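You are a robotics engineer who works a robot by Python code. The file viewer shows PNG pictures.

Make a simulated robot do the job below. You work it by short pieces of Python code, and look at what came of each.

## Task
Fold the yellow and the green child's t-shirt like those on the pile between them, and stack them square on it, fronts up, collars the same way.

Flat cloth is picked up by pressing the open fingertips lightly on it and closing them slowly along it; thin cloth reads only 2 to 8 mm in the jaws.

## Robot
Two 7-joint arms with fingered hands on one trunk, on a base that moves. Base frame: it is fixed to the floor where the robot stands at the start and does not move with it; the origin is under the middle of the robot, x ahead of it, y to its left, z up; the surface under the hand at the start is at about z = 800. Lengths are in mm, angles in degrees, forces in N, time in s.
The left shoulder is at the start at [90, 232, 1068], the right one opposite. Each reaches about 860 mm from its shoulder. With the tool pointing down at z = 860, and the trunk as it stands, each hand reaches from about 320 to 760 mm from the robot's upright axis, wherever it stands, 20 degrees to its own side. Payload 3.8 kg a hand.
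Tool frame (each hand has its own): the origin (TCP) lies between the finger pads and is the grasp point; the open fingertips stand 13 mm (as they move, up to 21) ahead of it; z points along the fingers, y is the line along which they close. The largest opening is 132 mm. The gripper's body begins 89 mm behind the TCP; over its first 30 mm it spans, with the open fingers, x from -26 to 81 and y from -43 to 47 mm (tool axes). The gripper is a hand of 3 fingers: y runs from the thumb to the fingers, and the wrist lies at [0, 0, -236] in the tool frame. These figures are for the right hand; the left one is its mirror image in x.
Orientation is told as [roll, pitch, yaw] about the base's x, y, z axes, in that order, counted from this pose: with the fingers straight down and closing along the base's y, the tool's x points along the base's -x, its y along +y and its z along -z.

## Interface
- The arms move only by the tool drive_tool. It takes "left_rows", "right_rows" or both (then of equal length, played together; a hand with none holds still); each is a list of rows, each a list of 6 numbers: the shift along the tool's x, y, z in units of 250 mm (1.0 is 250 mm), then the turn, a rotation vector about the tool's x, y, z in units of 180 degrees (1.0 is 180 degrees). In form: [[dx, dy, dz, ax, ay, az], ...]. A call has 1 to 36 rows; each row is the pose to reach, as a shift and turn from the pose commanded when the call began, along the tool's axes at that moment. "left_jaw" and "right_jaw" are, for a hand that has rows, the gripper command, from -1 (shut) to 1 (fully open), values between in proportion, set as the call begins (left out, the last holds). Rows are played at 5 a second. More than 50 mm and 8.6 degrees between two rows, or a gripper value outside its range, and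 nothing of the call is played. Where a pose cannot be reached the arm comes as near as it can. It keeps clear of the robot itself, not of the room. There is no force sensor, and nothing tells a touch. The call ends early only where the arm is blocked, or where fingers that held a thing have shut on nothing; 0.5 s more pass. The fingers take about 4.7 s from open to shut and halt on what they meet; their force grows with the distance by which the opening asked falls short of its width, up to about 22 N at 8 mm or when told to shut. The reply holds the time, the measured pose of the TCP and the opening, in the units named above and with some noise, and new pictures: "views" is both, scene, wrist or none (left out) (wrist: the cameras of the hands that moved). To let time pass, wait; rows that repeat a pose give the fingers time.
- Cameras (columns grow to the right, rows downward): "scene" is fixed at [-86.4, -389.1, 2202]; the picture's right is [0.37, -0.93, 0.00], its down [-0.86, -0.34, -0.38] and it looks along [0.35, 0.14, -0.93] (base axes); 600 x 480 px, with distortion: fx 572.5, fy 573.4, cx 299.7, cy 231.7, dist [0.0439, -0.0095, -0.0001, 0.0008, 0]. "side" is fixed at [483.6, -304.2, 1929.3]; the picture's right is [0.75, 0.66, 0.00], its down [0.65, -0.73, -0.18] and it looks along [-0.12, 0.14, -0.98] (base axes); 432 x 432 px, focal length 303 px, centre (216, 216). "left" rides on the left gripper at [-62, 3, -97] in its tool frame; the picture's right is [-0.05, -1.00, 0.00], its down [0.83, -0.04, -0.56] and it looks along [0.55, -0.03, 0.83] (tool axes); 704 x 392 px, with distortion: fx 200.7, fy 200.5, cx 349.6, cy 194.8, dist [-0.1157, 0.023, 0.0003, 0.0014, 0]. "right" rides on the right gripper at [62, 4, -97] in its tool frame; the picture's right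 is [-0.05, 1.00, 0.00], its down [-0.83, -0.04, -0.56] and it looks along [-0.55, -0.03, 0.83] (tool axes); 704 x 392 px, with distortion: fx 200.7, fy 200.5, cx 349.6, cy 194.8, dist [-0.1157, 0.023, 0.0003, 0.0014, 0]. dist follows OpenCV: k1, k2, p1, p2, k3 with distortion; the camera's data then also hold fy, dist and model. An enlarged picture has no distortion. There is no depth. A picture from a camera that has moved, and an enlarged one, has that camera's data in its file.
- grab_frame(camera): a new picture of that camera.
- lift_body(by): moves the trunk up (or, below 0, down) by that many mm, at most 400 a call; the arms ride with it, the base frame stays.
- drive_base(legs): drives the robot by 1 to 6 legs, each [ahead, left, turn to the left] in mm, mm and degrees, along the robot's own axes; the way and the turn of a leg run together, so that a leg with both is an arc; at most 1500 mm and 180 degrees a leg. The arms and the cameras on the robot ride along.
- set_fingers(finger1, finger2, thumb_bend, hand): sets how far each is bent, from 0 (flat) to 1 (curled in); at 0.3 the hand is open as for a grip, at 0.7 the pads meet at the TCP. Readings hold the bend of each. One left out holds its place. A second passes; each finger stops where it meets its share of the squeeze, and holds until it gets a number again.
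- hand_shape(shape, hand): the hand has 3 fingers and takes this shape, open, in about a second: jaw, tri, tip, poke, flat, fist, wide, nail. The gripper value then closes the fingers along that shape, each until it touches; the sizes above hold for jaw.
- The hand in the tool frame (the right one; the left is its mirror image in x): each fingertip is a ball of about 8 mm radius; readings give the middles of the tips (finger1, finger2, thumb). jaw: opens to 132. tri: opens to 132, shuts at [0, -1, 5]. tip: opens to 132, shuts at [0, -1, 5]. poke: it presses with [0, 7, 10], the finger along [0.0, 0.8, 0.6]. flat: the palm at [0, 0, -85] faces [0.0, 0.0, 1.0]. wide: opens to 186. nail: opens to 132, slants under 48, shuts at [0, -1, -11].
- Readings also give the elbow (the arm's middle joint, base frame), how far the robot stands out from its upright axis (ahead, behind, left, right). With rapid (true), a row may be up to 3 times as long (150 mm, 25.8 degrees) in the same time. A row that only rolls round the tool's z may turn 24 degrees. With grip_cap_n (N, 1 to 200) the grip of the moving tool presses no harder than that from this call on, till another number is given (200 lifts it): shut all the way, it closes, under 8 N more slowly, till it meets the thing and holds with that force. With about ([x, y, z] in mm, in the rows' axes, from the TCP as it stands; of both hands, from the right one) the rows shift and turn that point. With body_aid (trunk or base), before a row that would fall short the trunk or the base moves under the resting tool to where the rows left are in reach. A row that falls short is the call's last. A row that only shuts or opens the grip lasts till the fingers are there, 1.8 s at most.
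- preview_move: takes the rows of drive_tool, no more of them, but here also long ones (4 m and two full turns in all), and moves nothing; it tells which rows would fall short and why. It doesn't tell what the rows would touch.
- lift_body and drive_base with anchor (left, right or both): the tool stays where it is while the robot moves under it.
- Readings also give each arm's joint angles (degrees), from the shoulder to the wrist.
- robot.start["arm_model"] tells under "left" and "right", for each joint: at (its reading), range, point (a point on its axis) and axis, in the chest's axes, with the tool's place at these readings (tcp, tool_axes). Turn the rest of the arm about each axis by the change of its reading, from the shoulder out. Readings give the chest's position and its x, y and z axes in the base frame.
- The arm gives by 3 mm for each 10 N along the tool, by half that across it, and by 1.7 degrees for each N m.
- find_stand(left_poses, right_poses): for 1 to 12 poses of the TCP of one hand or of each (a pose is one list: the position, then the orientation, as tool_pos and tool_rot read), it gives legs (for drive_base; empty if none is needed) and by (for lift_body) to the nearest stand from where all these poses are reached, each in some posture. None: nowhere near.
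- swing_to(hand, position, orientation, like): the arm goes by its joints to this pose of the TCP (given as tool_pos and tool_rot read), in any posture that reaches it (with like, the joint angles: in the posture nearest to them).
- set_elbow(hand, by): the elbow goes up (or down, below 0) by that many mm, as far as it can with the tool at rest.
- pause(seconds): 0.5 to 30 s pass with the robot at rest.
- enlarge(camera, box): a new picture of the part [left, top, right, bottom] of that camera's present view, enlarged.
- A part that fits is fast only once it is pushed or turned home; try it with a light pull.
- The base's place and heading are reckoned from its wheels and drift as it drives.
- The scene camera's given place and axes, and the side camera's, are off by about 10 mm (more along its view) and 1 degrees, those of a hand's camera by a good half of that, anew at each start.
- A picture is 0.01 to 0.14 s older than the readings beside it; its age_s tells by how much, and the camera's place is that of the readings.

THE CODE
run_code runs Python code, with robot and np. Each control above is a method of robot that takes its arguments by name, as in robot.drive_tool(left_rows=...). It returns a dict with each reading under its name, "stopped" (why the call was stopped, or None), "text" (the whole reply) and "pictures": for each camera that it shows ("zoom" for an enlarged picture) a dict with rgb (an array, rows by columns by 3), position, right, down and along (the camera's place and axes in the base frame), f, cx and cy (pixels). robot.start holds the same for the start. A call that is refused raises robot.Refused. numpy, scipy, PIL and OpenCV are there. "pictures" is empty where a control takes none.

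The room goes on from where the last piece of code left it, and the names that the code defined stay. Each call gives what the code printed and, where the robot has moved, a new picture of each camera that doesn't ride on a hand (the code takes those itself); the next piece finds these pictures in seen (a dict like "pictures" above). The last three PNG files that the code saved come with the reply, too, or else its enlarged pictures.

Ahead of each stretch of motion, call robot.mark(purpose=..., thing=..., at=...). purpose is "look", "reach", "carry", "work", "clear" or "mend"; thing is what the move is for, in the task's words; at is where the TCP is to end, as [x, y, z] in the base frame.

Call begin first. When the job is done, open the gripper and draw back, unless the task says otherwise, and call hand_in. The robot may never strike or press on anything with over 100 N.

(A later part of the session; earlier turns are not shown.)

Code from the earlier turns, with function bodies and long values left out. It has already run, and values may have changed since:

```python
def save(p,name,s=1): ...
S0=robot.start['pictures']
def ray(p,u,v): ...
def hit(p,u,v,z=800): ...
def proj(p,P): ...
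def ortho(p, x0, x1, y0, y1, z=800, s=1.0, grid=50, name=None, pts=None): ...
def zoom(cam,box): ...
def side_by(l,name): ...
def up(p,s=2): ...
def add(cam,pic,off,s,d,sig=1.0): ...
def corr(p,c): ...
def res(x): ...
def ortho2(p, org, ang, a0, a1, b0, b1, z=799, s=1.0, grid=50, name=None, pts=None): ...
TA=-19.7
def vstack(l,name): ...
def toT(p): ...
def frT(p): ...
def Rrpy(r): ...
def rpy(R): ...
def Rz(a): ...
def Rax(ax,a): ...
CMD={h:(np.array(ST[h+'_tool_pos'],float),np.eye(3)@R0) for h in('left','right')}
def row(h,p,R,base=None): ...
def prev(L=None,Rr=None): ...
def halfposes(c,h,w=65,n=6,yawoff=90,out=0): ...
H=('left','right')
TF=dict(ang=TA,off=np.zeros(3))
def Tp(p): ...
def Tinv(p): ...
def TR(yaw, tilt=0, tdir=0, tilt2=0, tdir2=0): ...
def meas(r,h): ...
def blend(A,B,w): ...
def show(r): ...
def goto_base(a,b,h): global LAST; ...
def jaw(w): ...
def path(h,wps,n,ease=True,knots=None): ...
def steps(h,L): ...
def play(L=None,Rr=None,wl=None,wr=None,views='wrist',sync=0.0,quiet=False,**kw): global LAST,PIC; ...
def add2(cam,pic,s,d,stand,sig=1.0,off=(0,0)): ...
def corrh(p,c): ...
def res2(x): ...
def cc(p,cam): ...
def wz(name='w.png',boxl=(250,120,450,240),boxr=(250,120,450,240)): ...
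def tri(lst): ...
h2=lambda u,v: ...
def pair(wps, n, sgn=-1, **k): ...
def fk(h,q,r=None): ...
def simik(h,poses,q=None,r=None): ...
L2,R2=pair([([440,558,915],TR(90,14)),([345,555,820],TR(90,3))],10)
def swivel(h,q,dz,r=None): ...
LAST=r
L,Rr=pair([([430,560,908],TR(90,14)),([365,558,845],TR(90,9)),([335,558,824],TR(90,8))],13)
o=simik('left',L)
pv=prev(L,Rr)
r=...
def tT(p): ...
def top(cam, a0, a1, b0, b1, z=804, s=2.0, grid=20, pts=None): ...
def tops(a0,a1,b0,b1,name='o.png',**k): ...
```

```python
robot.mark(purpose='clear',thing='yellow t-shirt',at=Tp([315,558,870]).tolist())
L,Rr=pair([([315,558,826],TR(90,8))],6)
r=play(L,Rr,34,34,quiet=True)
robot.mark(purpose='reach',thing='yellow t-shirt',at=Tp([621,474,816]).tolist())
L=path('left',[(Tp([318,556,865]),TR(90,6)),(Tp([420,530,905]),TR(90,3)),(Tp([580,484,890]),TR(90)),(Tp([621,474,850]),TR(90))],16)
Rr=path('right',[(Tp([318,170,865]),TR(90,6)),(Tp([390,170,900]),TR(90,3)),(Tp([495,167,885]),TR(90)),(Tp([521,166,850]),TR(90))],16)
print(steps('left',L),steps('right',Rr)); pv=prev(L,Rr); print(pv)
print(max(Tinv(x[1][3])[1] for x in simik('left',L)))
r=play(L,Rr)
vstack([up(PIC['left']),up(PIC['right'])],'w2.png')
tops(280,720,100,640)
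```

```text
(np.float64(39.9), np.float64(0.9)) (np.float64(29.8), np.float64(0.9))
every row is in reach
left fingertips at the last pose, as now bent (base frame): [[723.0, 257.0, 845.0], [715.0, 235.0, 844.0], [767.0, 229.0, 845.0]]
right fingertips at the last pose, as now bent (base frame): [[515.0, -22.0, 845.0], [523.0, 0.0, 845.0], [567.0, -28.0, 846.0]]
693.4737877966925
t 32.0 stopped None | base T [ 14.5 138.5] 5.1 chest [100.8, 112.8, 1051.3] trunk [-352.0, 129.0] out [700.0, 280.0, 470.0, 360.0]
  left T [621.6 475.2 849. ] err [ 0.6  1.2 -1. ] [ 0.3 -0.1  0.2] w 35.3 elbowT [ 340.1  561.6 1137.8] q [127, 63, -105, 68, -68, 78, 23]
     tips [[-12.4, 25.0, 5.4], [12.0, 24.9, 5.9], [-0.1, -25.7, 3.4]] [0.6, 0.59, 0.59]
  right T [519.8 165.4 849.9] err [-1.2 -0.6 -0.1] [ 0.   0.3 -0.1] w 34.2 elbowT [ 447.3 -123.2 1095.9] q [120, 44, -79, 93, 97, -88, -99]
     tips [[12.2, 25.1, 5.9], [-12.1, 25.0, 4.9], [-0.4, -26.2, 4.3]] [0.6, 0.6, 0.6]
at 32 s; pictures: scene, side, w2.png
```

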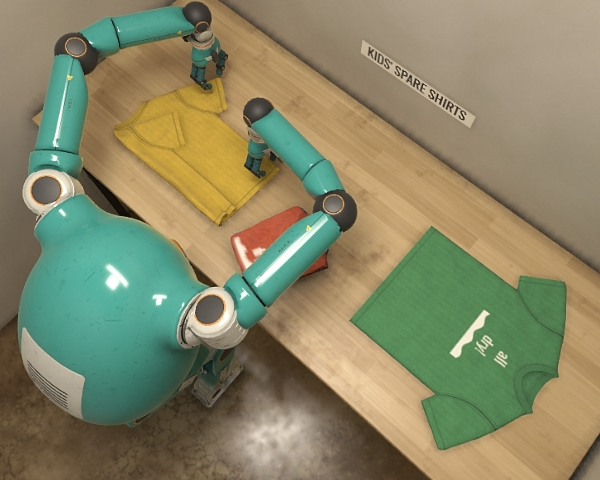

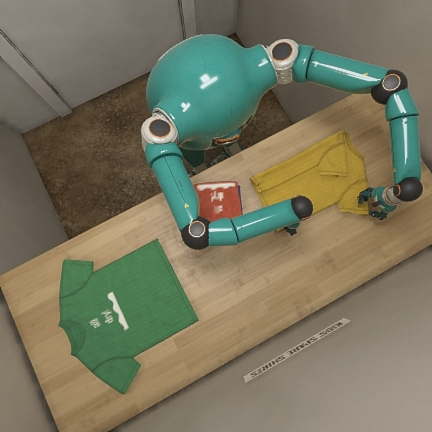

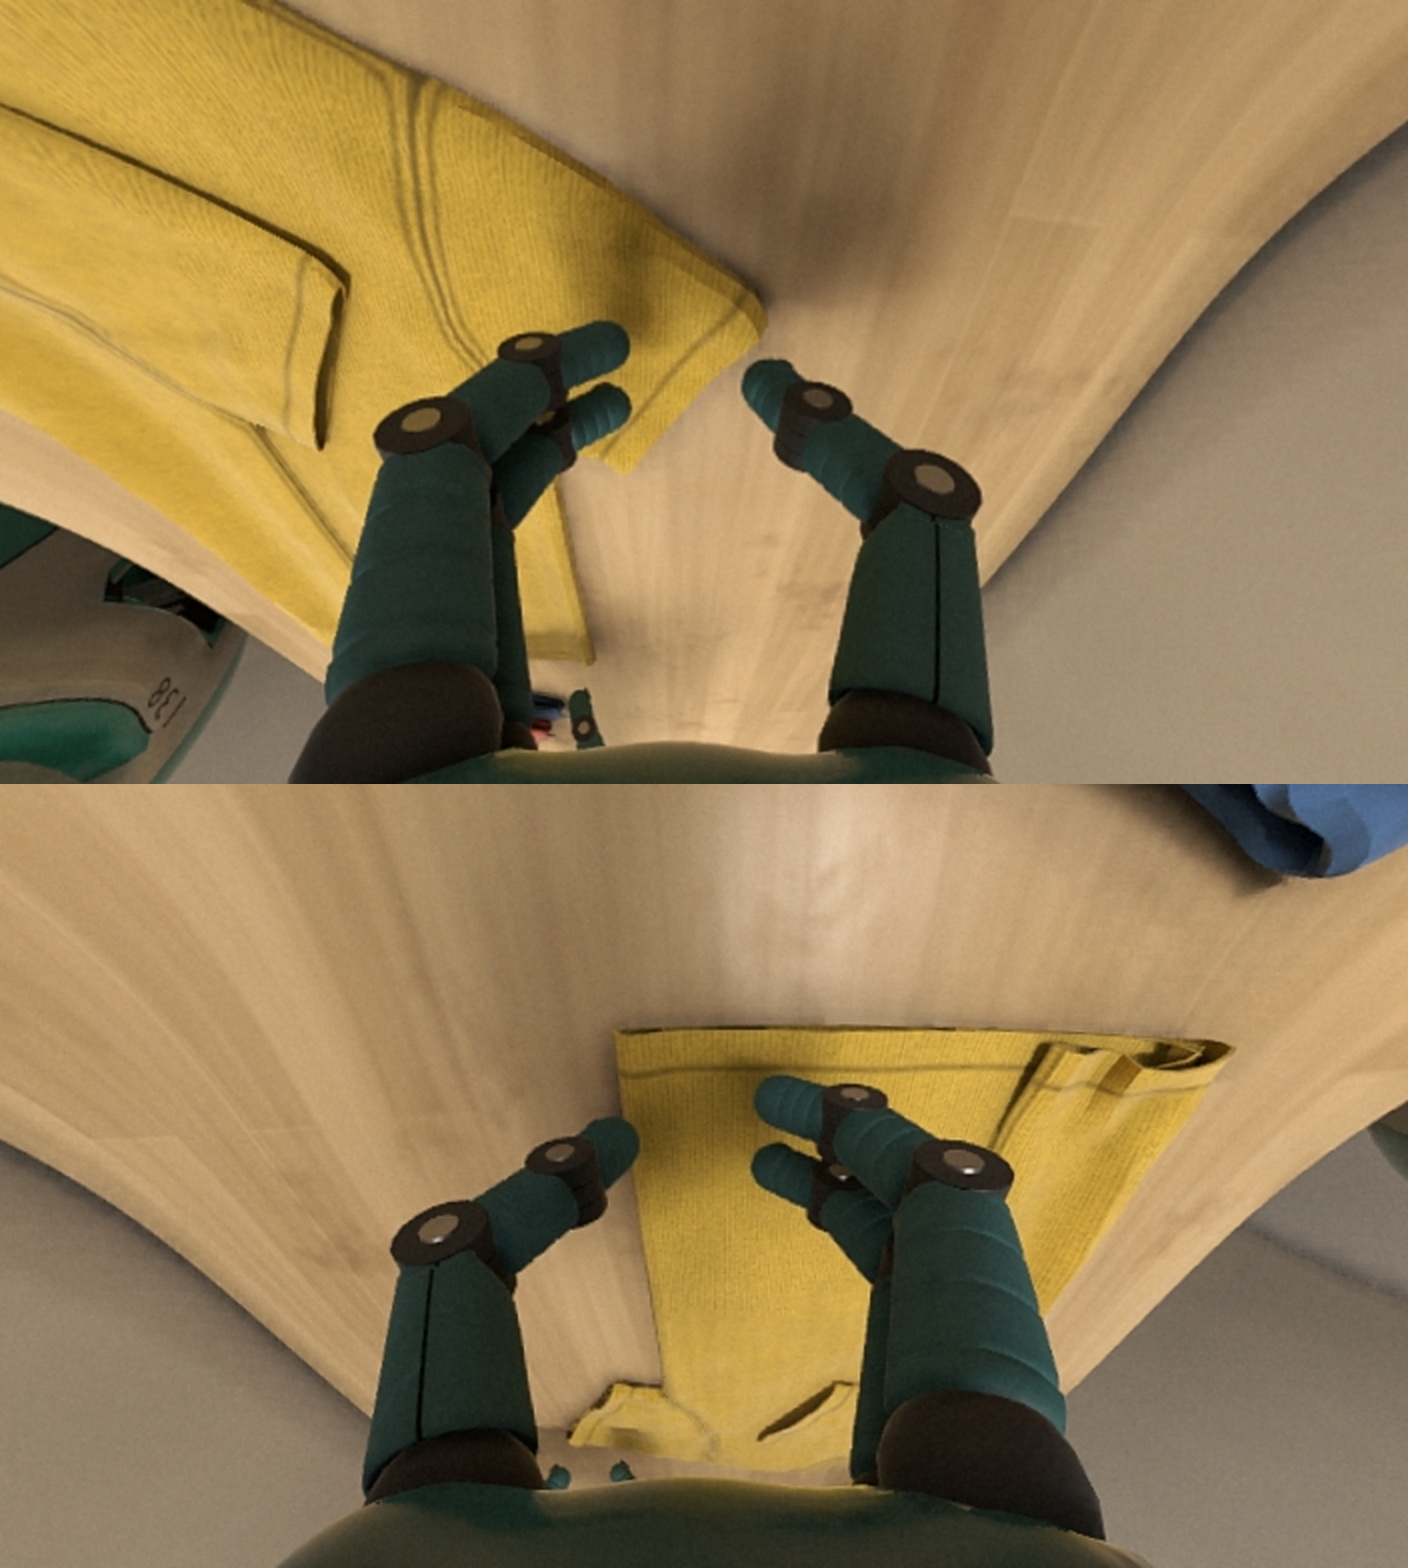

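View /workdir/runs/start0/o.png

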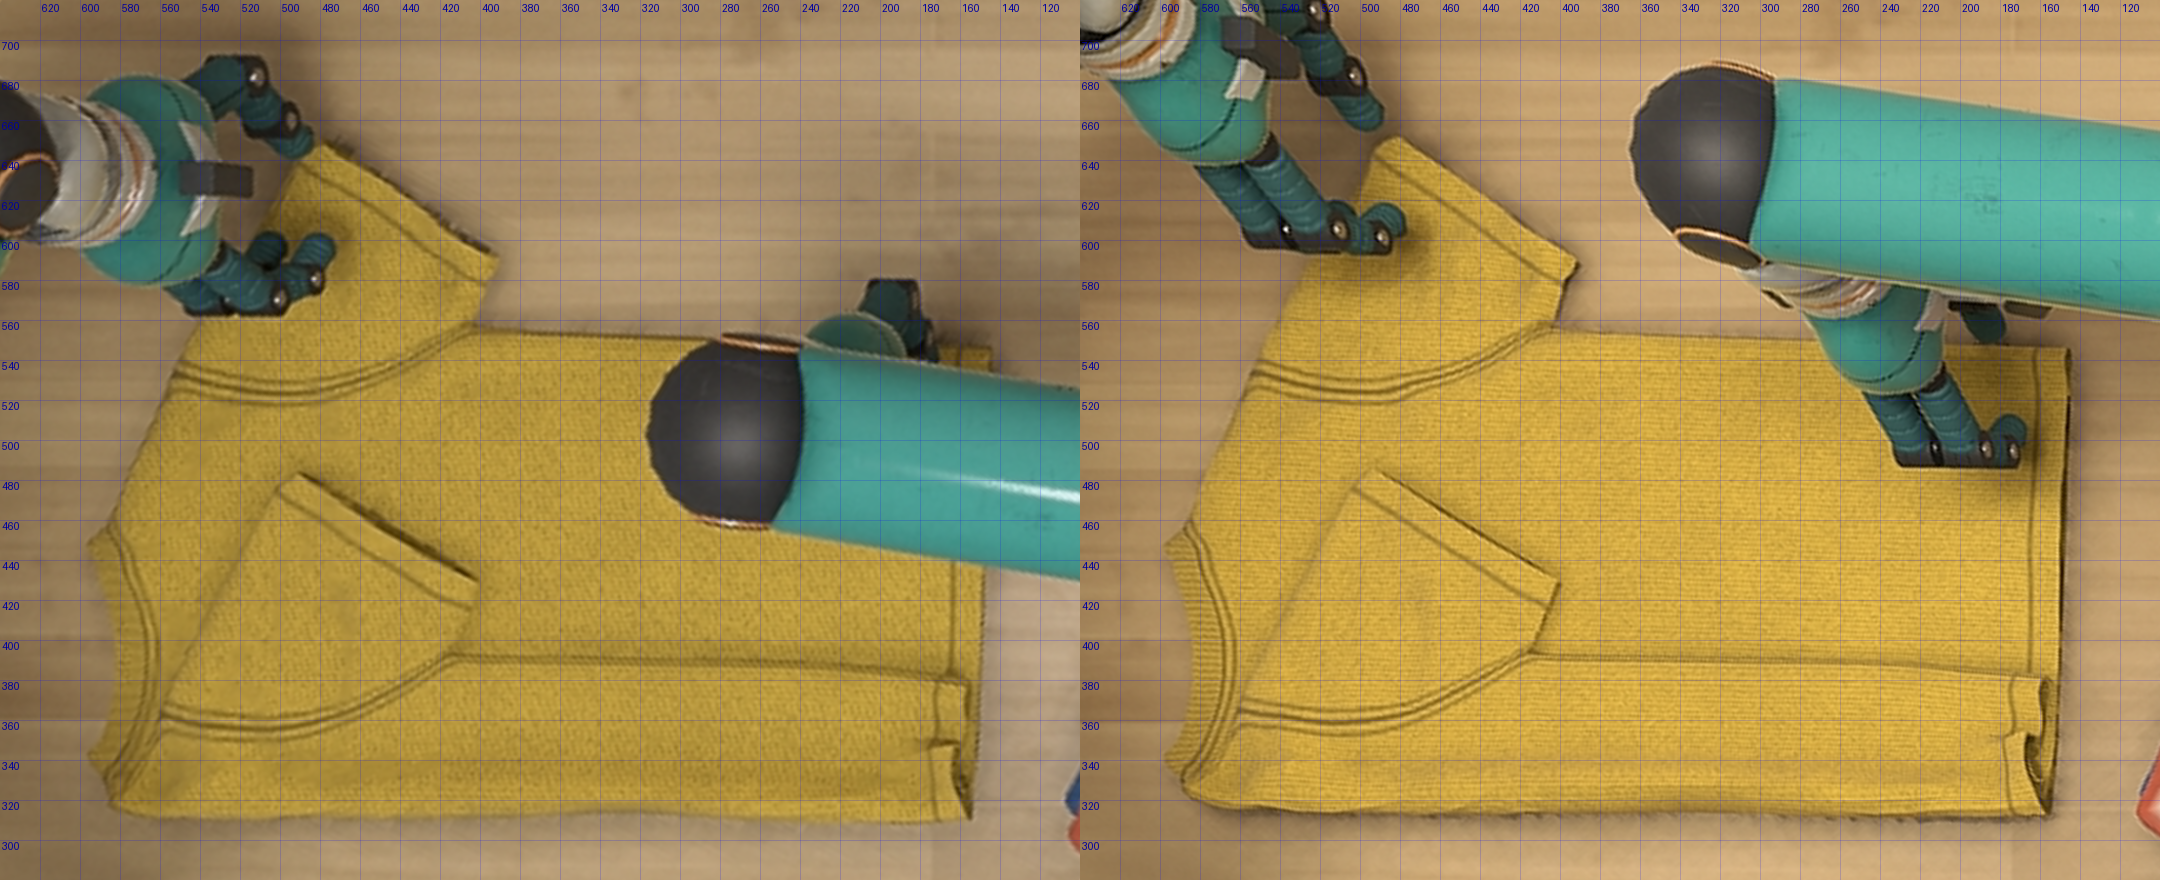

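```python
def hT(cam,u,v,z=803,pic=None): return Tinv(hit(cc(pic or PIC[cam],cam),*h2(u,v),z))
print('sleeve tip',hT('left',767,320),hT('left',755,293),'cuff low',hT('left',627,472),'hem',hT('left',594,660))
print('hem corner',hT('right',615,1032-784),'near fold',hT('right',1234,1047-784),'flap edge',hT('right',1040,1045-784))
za=zoom('right',[480,90,660,200]); save(za,'w.png',2)
```

```text
sleeve tip [652.9 478.  803. ] [646.8 488.9 803. ] cuff low [593.1 391.4 803. ] hem [547.5 149.7 803. ]
hem corner [547.9 142.9 803. ] near fold [290.9 156.  803. ] flap edge [381.  153.3 803. ]
at 32 s; pictures: w.png
```

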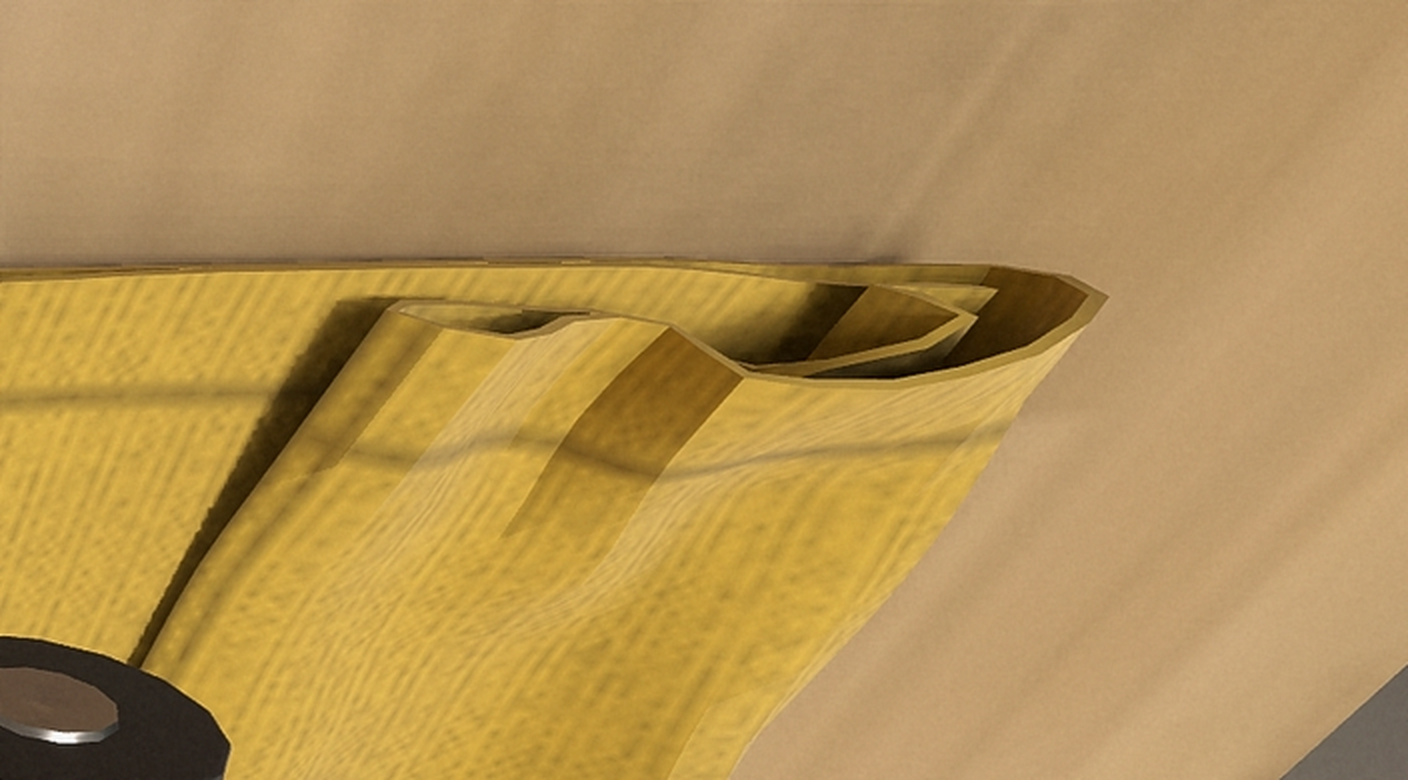

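```python
for h in H: CMD[h]=(meas(LAST,h)[0],CMD[h][1])
L=path('left',[(Tp([620,474,812.5]),TR(90,0.6,180))],6); Rr=path('right',[(Tp([520,165,813.2]),TR(90,0.6,180))],6)
r=play(L,Rr)
a,b=wz()
```

```text
t 33.6 stopped None | base T [ 14.5 138.5] 5.1 chest [100.4, 112.7, 1051.4] trunk [-352.0, 129.0] out [700.0, 280.0, 470.0, 360.0]
  left T [620.  473.9 814.9] err [ 0.  -0.1  2.4] [ 0.3 -0.1  0.2] w 35.3 elbowT [ 345.9  560.6 1121. ] q [124, 62, -105, 68, -69, 75, 23]
     tips [[-12.4, 25.0, 5.4], [12.0, 24.9, 5.9], [-0.1, -25.7, 3.4]] [0.6, 0.6, 0.59]
  right T [519.8 165.6 815.1] err [-0.2  0.6  1.9] [ 0.   0.4 -0.1] w 34.2 elbowT [ 449.1 -122.6 1076. ] q [117, 42, -80, 93, 94, -85, -99]
     tips [[12.2, 25.1, 5.9], [-12.1, 25.0, 4.9], [-0.4, -26.2, 4.3]] [0.6, 0.6, 0.6]
at 34 s; pictures: scene, side, w.png
```

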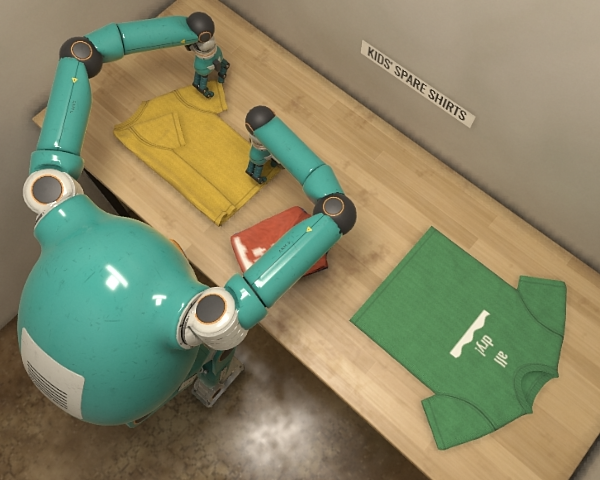

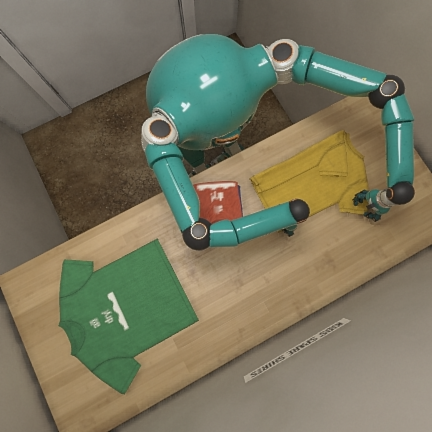

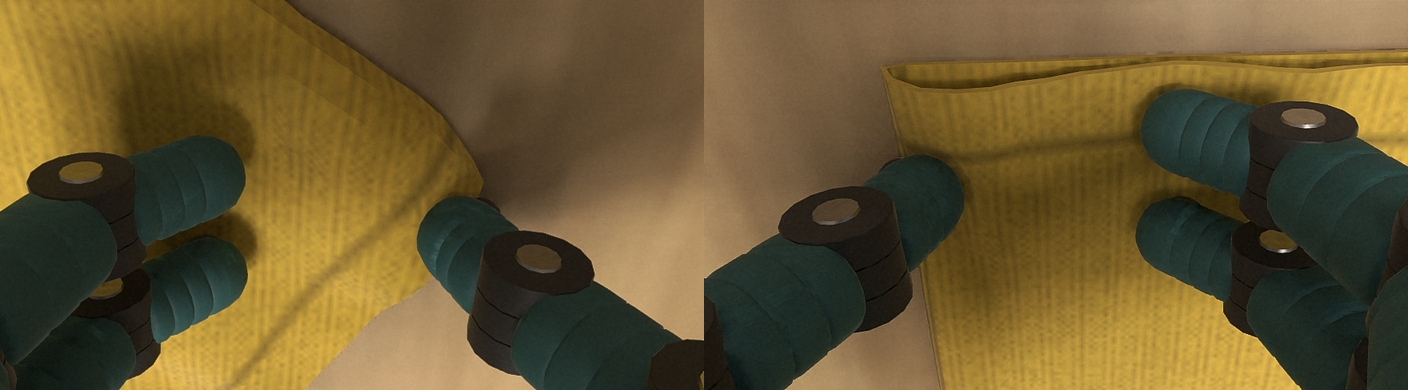

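```python
robot.mark(purpose='work',thing='yellow t-shirt',at=Tp([373,474,838]).tolist())
def closerows(h,d,n=6,hold=2,dz=-0.7):
    p,R=CMD[h]; d=Rz(TF['ang'])@np.array([d[0],d[1],0.])
    return [(p+d*min(1,(i+1)/n)+[0,0,dz],R) for i in range(n+hold)]
r=play(closerows('left',(-16,0)),closerows('right',(-16,0)),0,0)
a,b=wz()
```

```text
t 35.7 stopped None | base T [ 14.4 138.4] 5.1 chest [99.6, 112.8, 1051.4] trunk [-352.0, 129.0] out [670.0, 280.0, 480.0, 360.0]
  left T [603.5 473.5 816.3] err [-0.5 -0.5  4.5] [ 0.2 -0.3  0.2] w 0.0 elbowT [ 335.1  572.7 1127.1] q [124, 65, -105, 74, -70, 74, 26]
     tips [[-11.9, 6.1, 7.1], [11.8, 5.8, 6.2], [0.5, -8.0, 6.1]] [0.71, 0.71, 0.7]
  right T [502.1 165.7 816. ] err [-1.9  0.7  3.5] [0.1 0.4 0. ] w 0.0 elbowT [ 448.3 -126.  1075.9] q [117, 43, -80, 97, 94, -85, -96]
     tips [[12.2, 5.8, 5.6], [-11.6, 5.2, 6.3], [0.7, -11.7, 5.6]] [0.71, 0.71, 0.7]
at 36 s; pictures: scene, side, w.png
```

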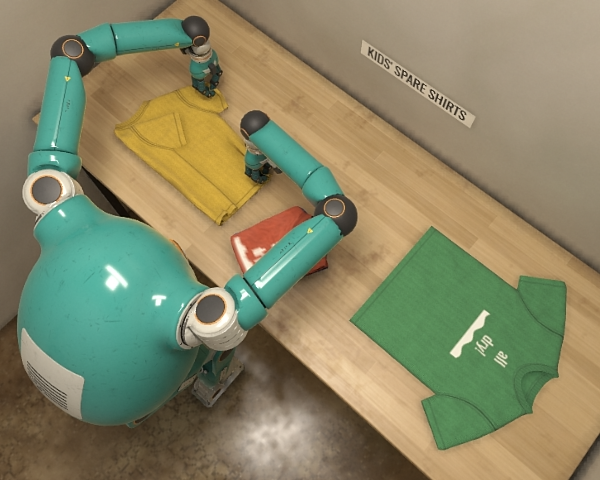

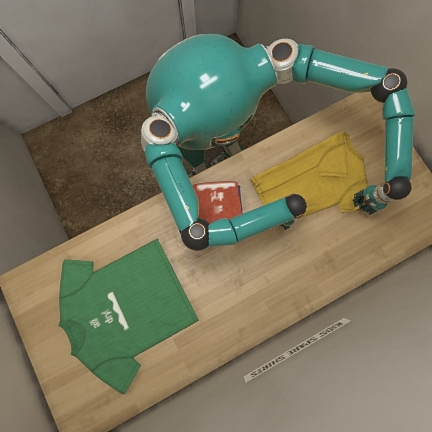

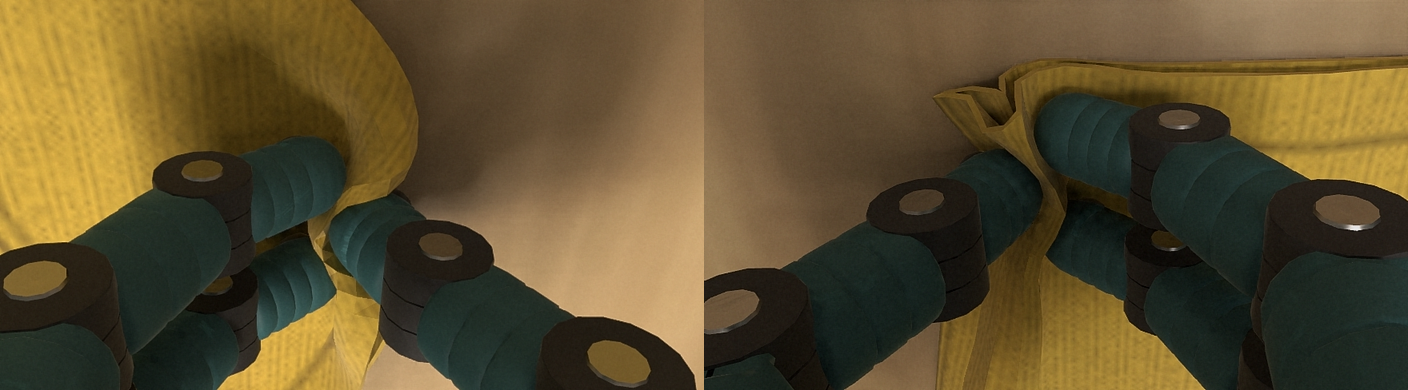

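```python
kn=[0.2,0.42,0.6,0.8,1.0]
L=path('left',[(Tp([578,474,866]),TR(90)),(Tp([525,475,908]),TR(90,2)),(Tp([472,476,915]),TR(90,4)),(Tp([418,478,886]),TR(90,6)),(Tp([375,480,840]),TR(90,8))],18,knots=kn)
Rr=path('right',[(Tp([499,165,836]),TR(90,4)),(Tp([488,165,851]),TR(90,10)),(Tp([476,166,853]),TR(90,16)),(Tp([464,166,846]),TR(90,23)),(Tp([455,167,834]),TR(90,30))],18,knots=kn)
print(steps('left',L),steps('right',Rr)); pv=prev(L,Rr); print(pv)
m=max(Tinv(x[1][3])[1] for x in simik('left',L)); print(m)
if pv.startswith('every') and m<715:
    r=play(L,Rr)
    vstack([up(PIC['left']),up(PIC['right'])],'w2.png')
    tops(260,620,100,640)
```

```text
(np.float64(26.7), np.float64(1.0)) (np.float64(7.3), np.float64(2.9))
every row is in reach
left fingertips at the last pose, as now bent (base frame): [[511.0, 337.0, 834.0], [504.0, 314.0, 835.0], [517.0, 322.0, 836.0]]
right fingertips at the last pose, as now bent (base frame): [[477.0, -7.0, 828.0], [486.0, 16.0, 828.0], [492.0, 1.0, 836.0]]
685.0708118911745
t 40.4 stopped None | base T [ 14.5 138.5] 5.1 chest [100.9, 112.8, 1050.9] trunk [-352.0, 129.0] out [480.0, 280.0, 610.0, 340.0]
  left T [374.8 478.3 840.5] err [-0.2 -1.7  0.5] [ 0.1 -0.1  0.3] w 0.0 elbowT [ 138.4  686.  1143.9] q [131, 106, -106, 138, -90, 71, 54]
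     tips [[-11.8, 5.6, 6.1], [12.2, 4.7, 5.3], [0.2, -5.3, 5.0]] [0.71, 0.71, 0.7]
  right T [454.8 167.9 834.6] err [-0.2  0.9  0.6] [ 0.2  0.5 -0.1] w 0.0 elbowT [ 447.1 -102.1 1110. ] q [124, 40, -88, 127, 66, -91, -59]
     tips [[12.3, 3.6, 4.6], [-12.1, 2.7, 4.6], [0.9, -7.8, 3.6]] [0.71, 0.72, 0.7]
at 40 s; pictures: scene, side, w2.png
```

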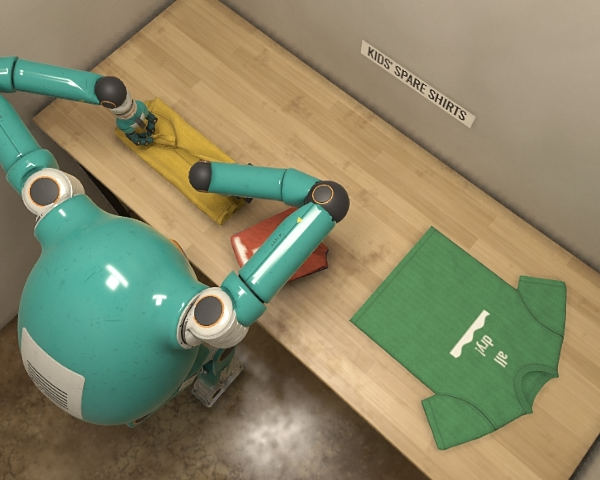

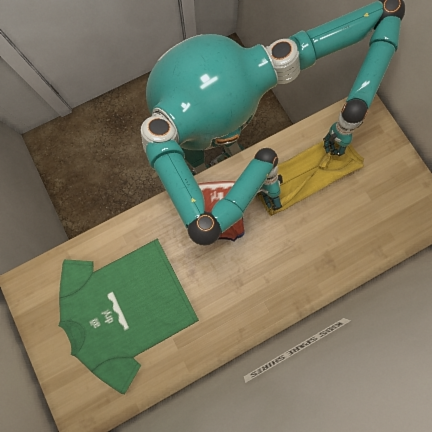

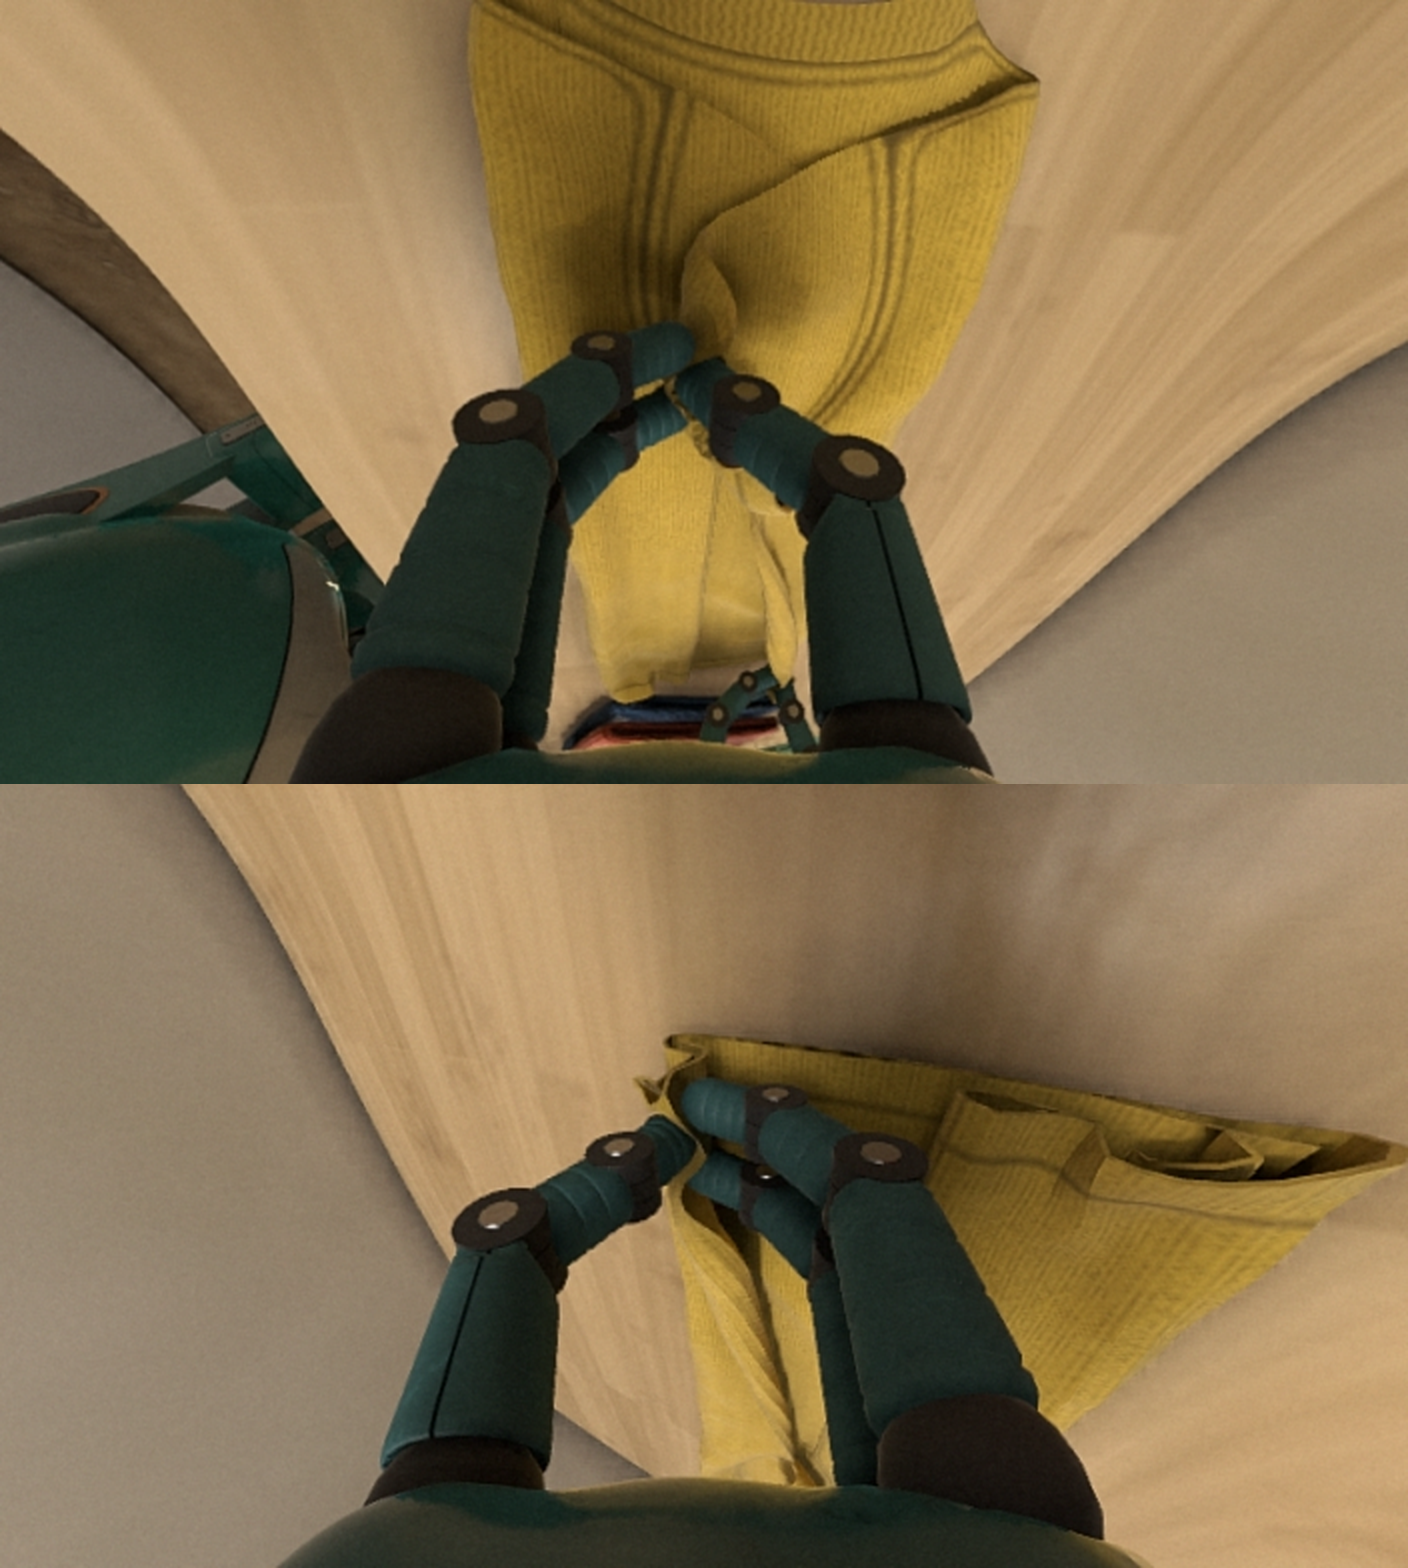

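View /workdir/runs/start0/o.png

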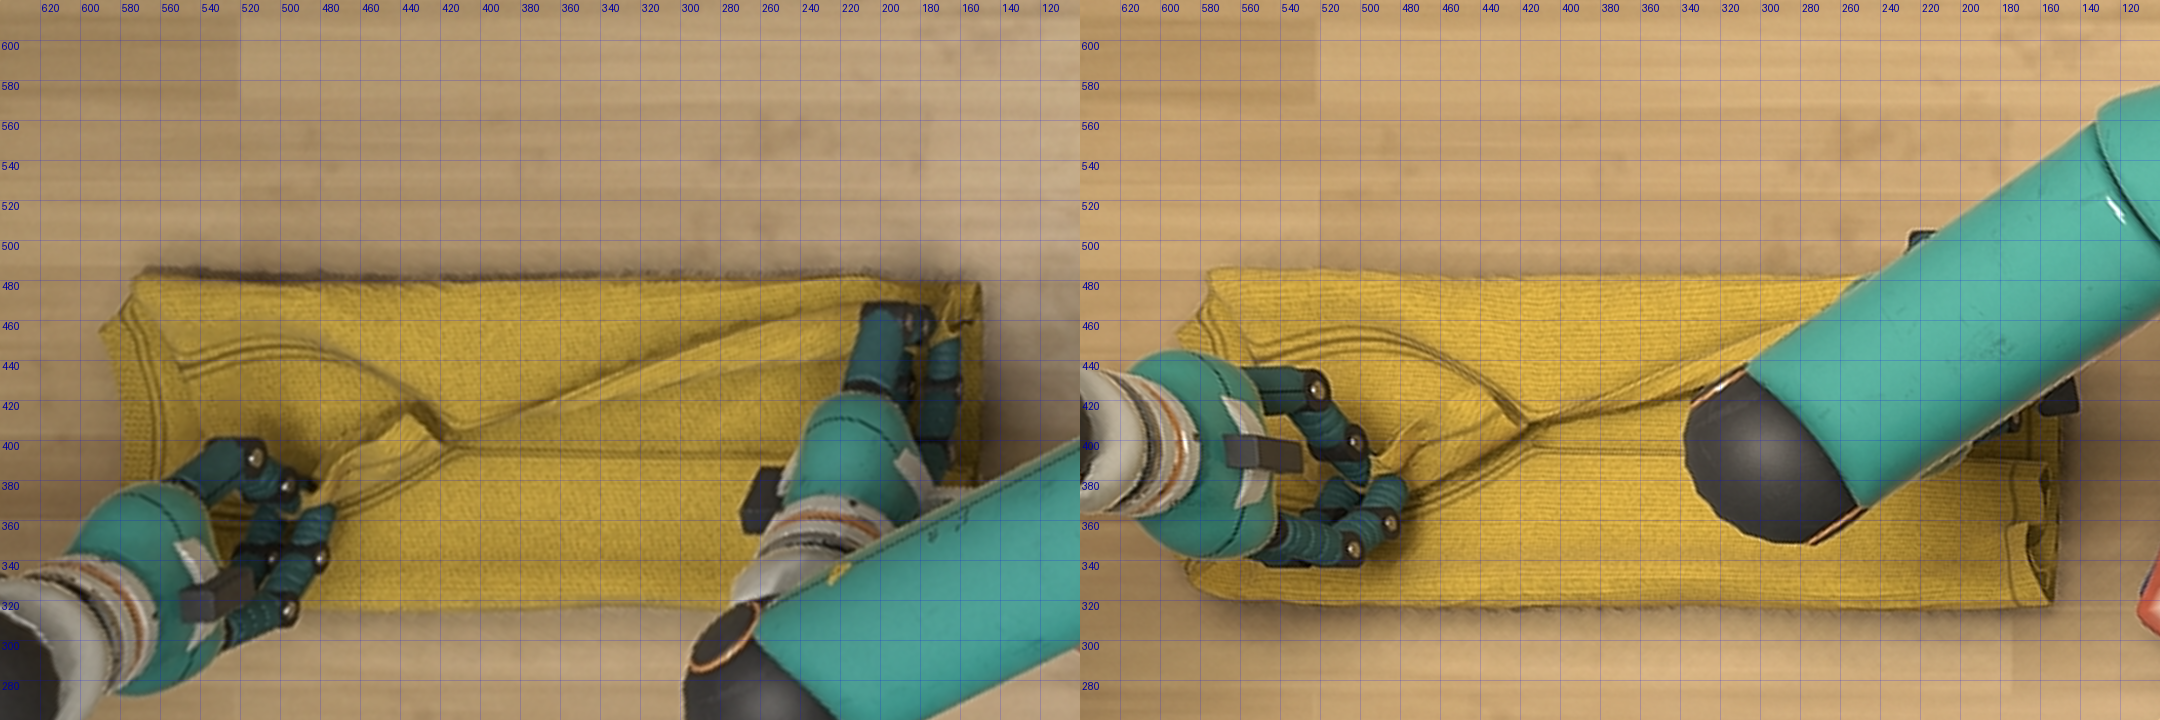

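```python
robot.mark(purpose='clear',thing='yellow t-shirt',at=Tp([365,480,850]).tolist())
L=path('left',[(Tp([366,480,846]),TR(90,8))],7); Rr=path('right',[(Tp([447,167,840]),TR(90,28))],7)
r=play(L,Rr,44,44)
vstack([up(PIC['left']),up(PIC['right'])],'w2.png')
```

```text
t 42.1 stopped None | base T [ 14.5 138.5] 5.1 chest [100.9, 112.8, 1050.9] trunk [-352.0, 129.0] out [480.0, 280.0, 610.0, 340.0]
  left T [366.3 478.2 846.4] err [ 0.3 -1.8  0.4] [ 0.1 -0.   0.3] w 43.9 elbowT [ 130.5  687.3 1143.9] q [132, 108, -105, 140, -89, 72, 54]
     tips [[-12.0, 29.8, 5.2], [12.4, 30.0, 4.9], [-0.5, -31.1, 4.2]] [0.57, 0.57, 0.57]
  right T [447.5 167.6 840.5] err [0.5 0.6 0.5] [-0.2  0.4 -0. ] w 44.3 elbowT [ 446.1 -102.2 1113.1] q [125, 41, -86, 127, 69, -91, -60]
     tips [[11.3, 30.1, 4.8], [-12.3, 30.2, 5.1], [-0.1, -31.2, 3.8]] [0.57, 0.57, 0.57]
at 42 s; pictures: scene, side, w2.png
```

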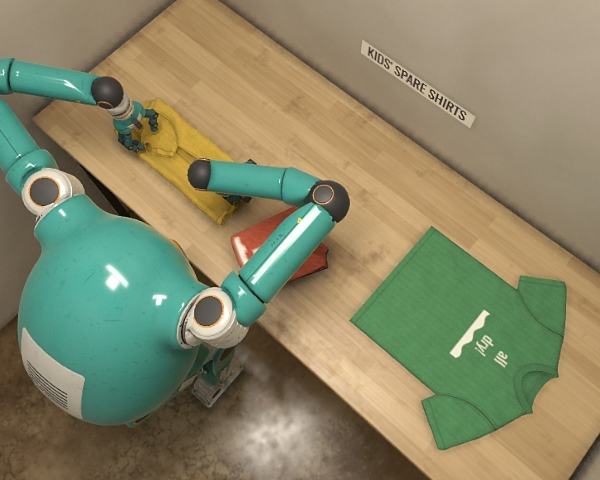

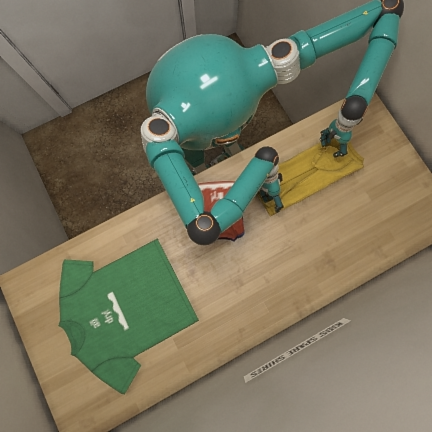

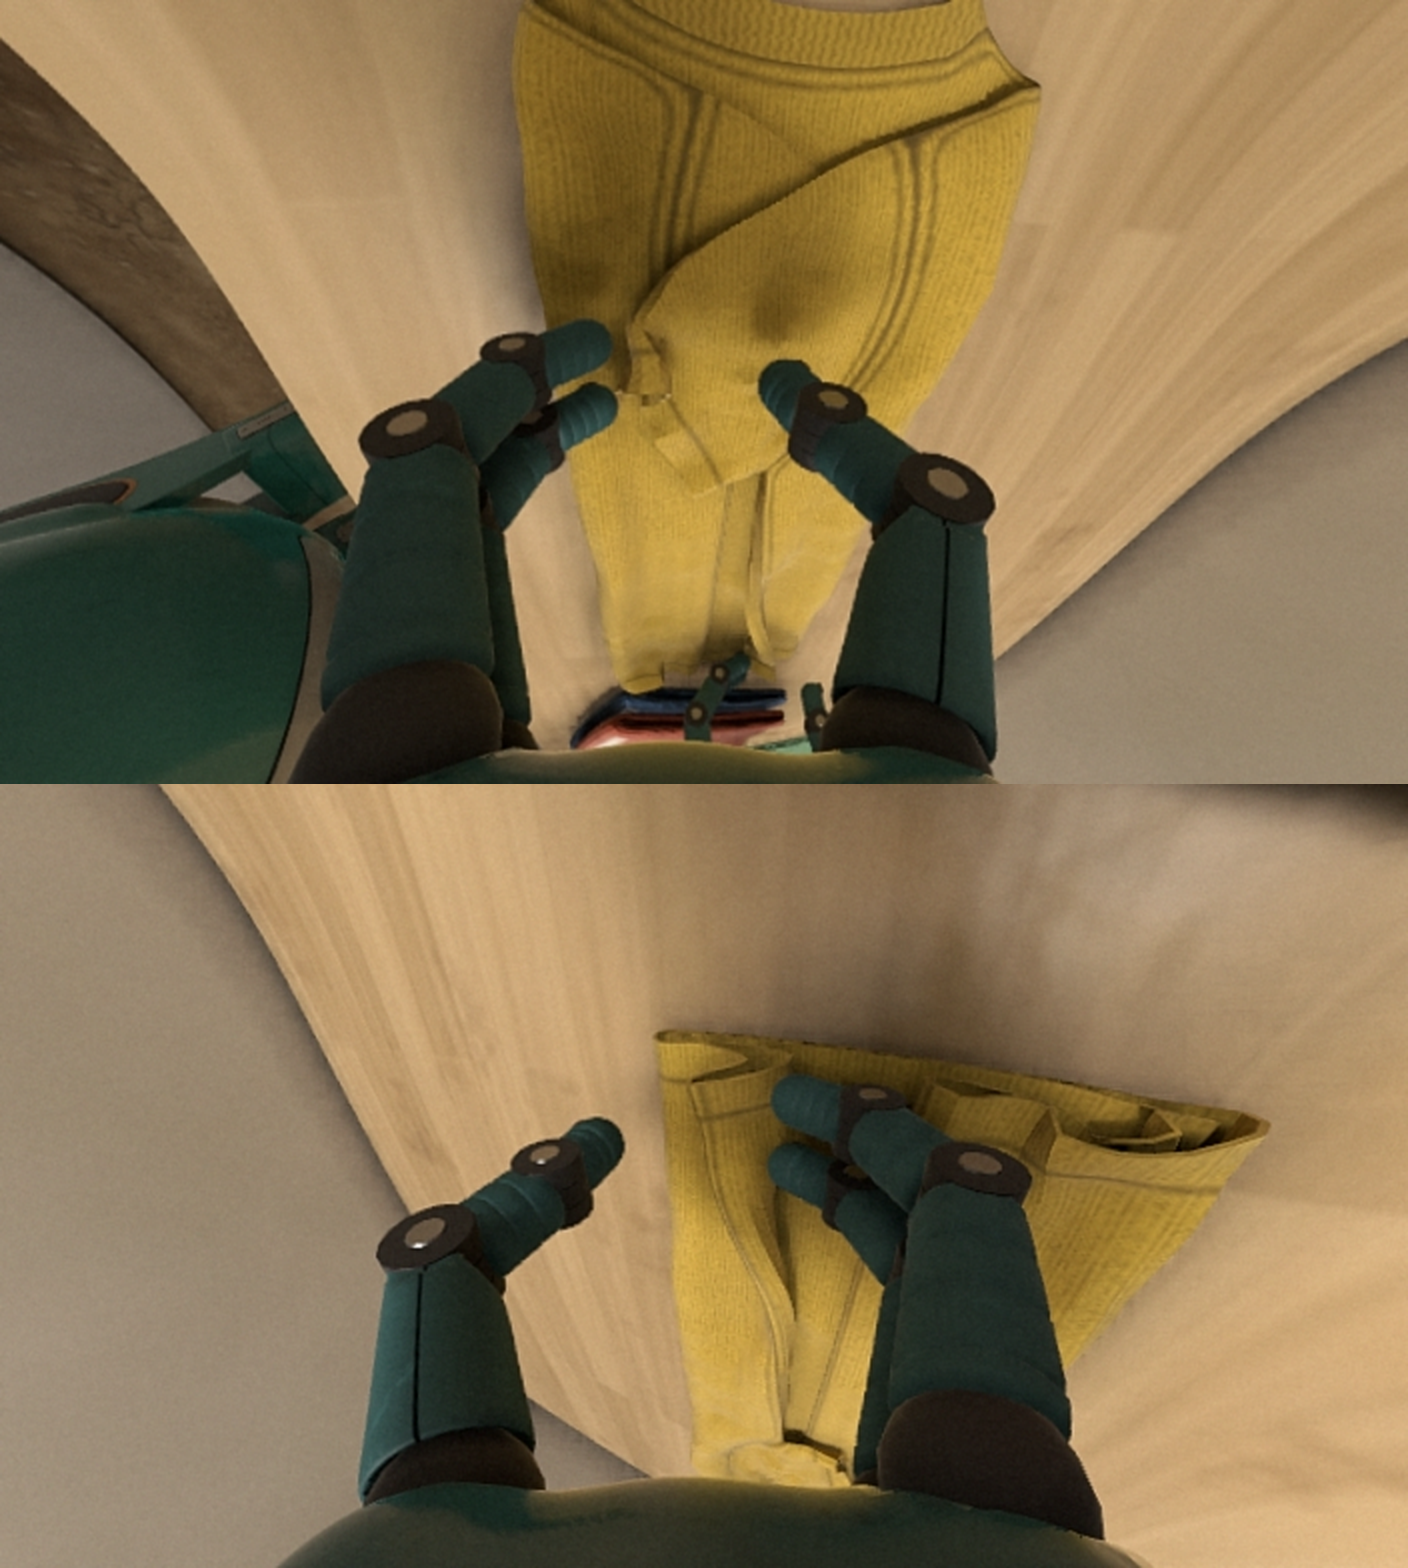

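```python
def hitT(p,u,v,axis,val):
    o=Tinv(p['position']); d=Rz(-TF['ang'])@ray(p,u,v); return o+d*(val-o[axis])/d[axis]
za=zoom('right',[290,100,470,200]); zb=zoom('left',[330,290,430,380]); side_by([up(za),up(zb)],'w.png')
pr=cc(PIC['right'],'right')
for nm,(u,v) in dict(outer=(657,1037),inner=(746,1062),crest=(790,1060),tail=(691,1083),flap1=(930,1084),near=(1268,1127)).items():
    print(nm,[hitT(pr,*h2(u,v-784),1,b) for b in (152,157)])
```

```text
outer [array([489.3, 152. , 793.1]), array([499.8, 157. , 777.5])]
inner [array([444.2, 152. , 810. ]), array([449.5, 157. , 796.4])]
crest [array([431.5, 152. , 803. ]), array([435.4, 157. , 788.6])]
tail [array([452.4, 152. , 832.6]), array([458.7, 157. , 821.6])]
flap1 [array([388.9, 152. , 807.3]), array([388. , 157. , 793.3])]
near [array([312.7, 152. , 802.1]), array([303.1, 157. , 787.5])]
at 42 s; pictures: none, as the robot has not moved
```

View /workdir/runs/start0/w.png

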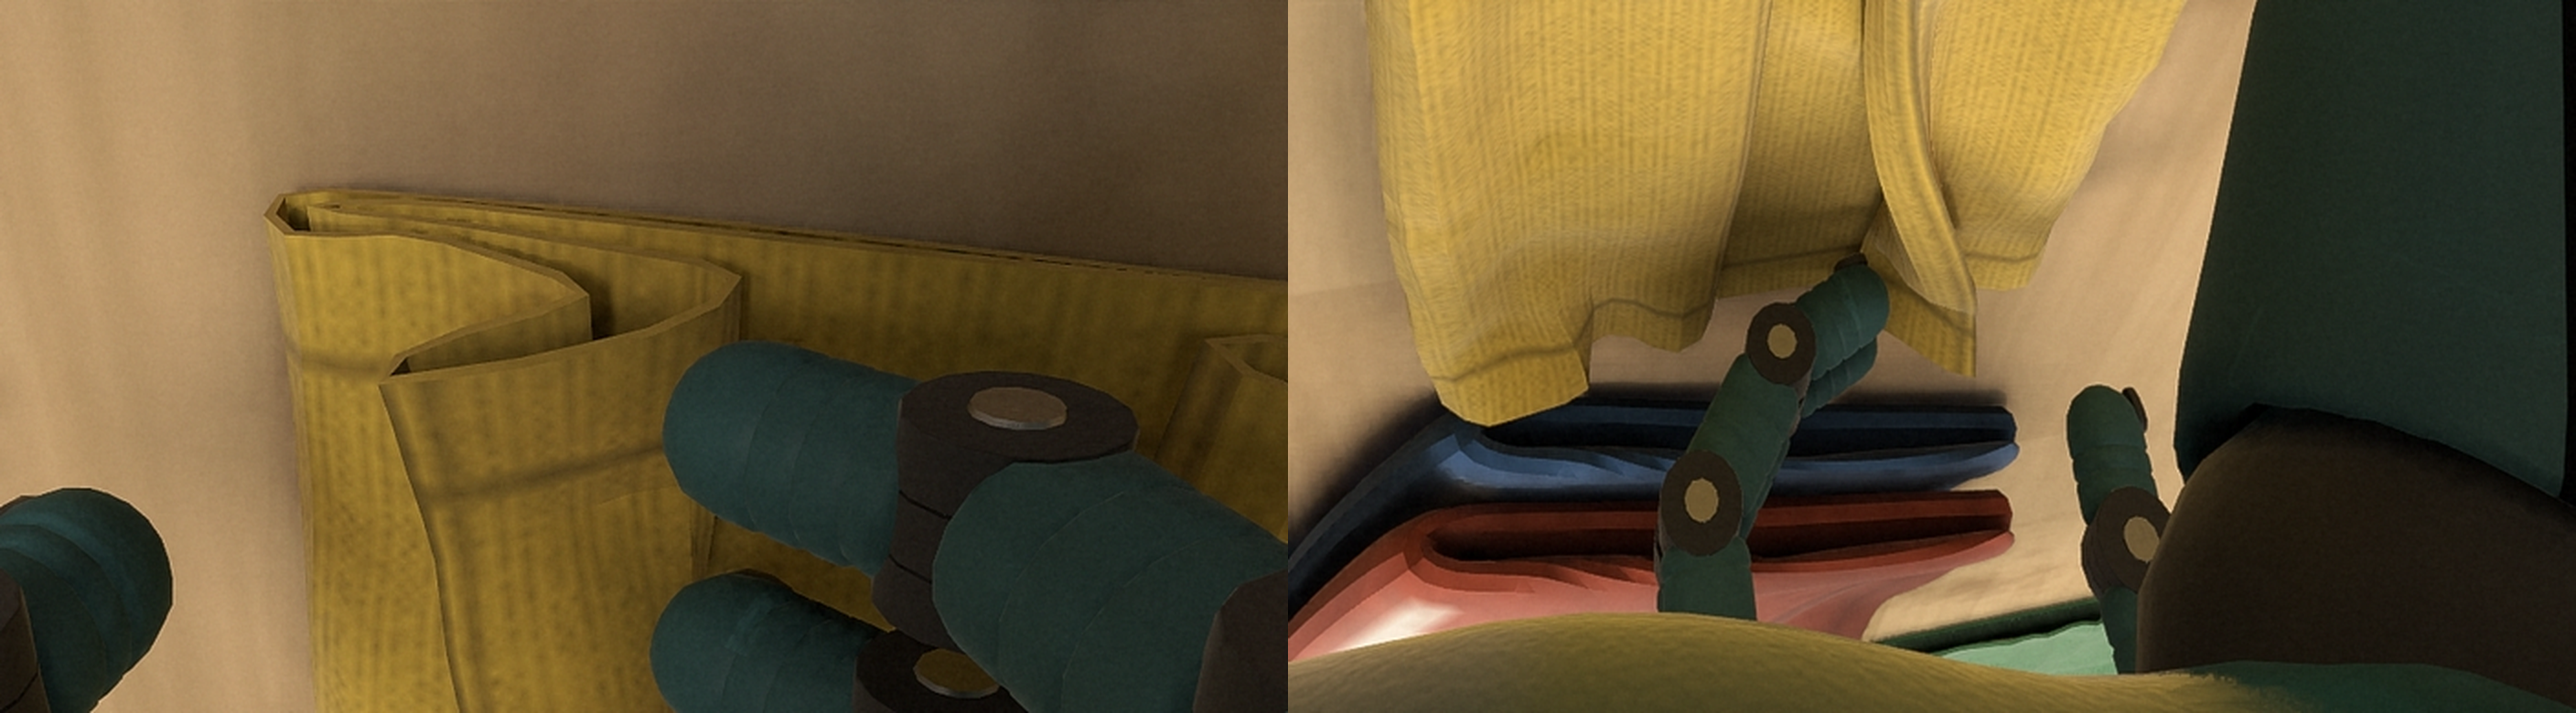

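```python
for d in (60,100,125,150):
    L=[(Tp([420,420,950]),TR(45)),(Tp([400+d/2,250,900]),TR(0))]; Rr=[(Tp([400,120,950]),TR(45)),(Tp([400-d/2,250,900]),TR(0))]
    print(d,prev(L,Rr).split('left fingertips')[0])
za=zoom('side',[310,90,390,170]); zb=zoom('scene',[85,65,185,165]); side_by([up(za),up(zb)],'w.png')
```

```text
60 every row is in reach

100 every row is in reach

125 every row is in reach

150 every row is in reach
at 42 s; pictures: scene, side
```

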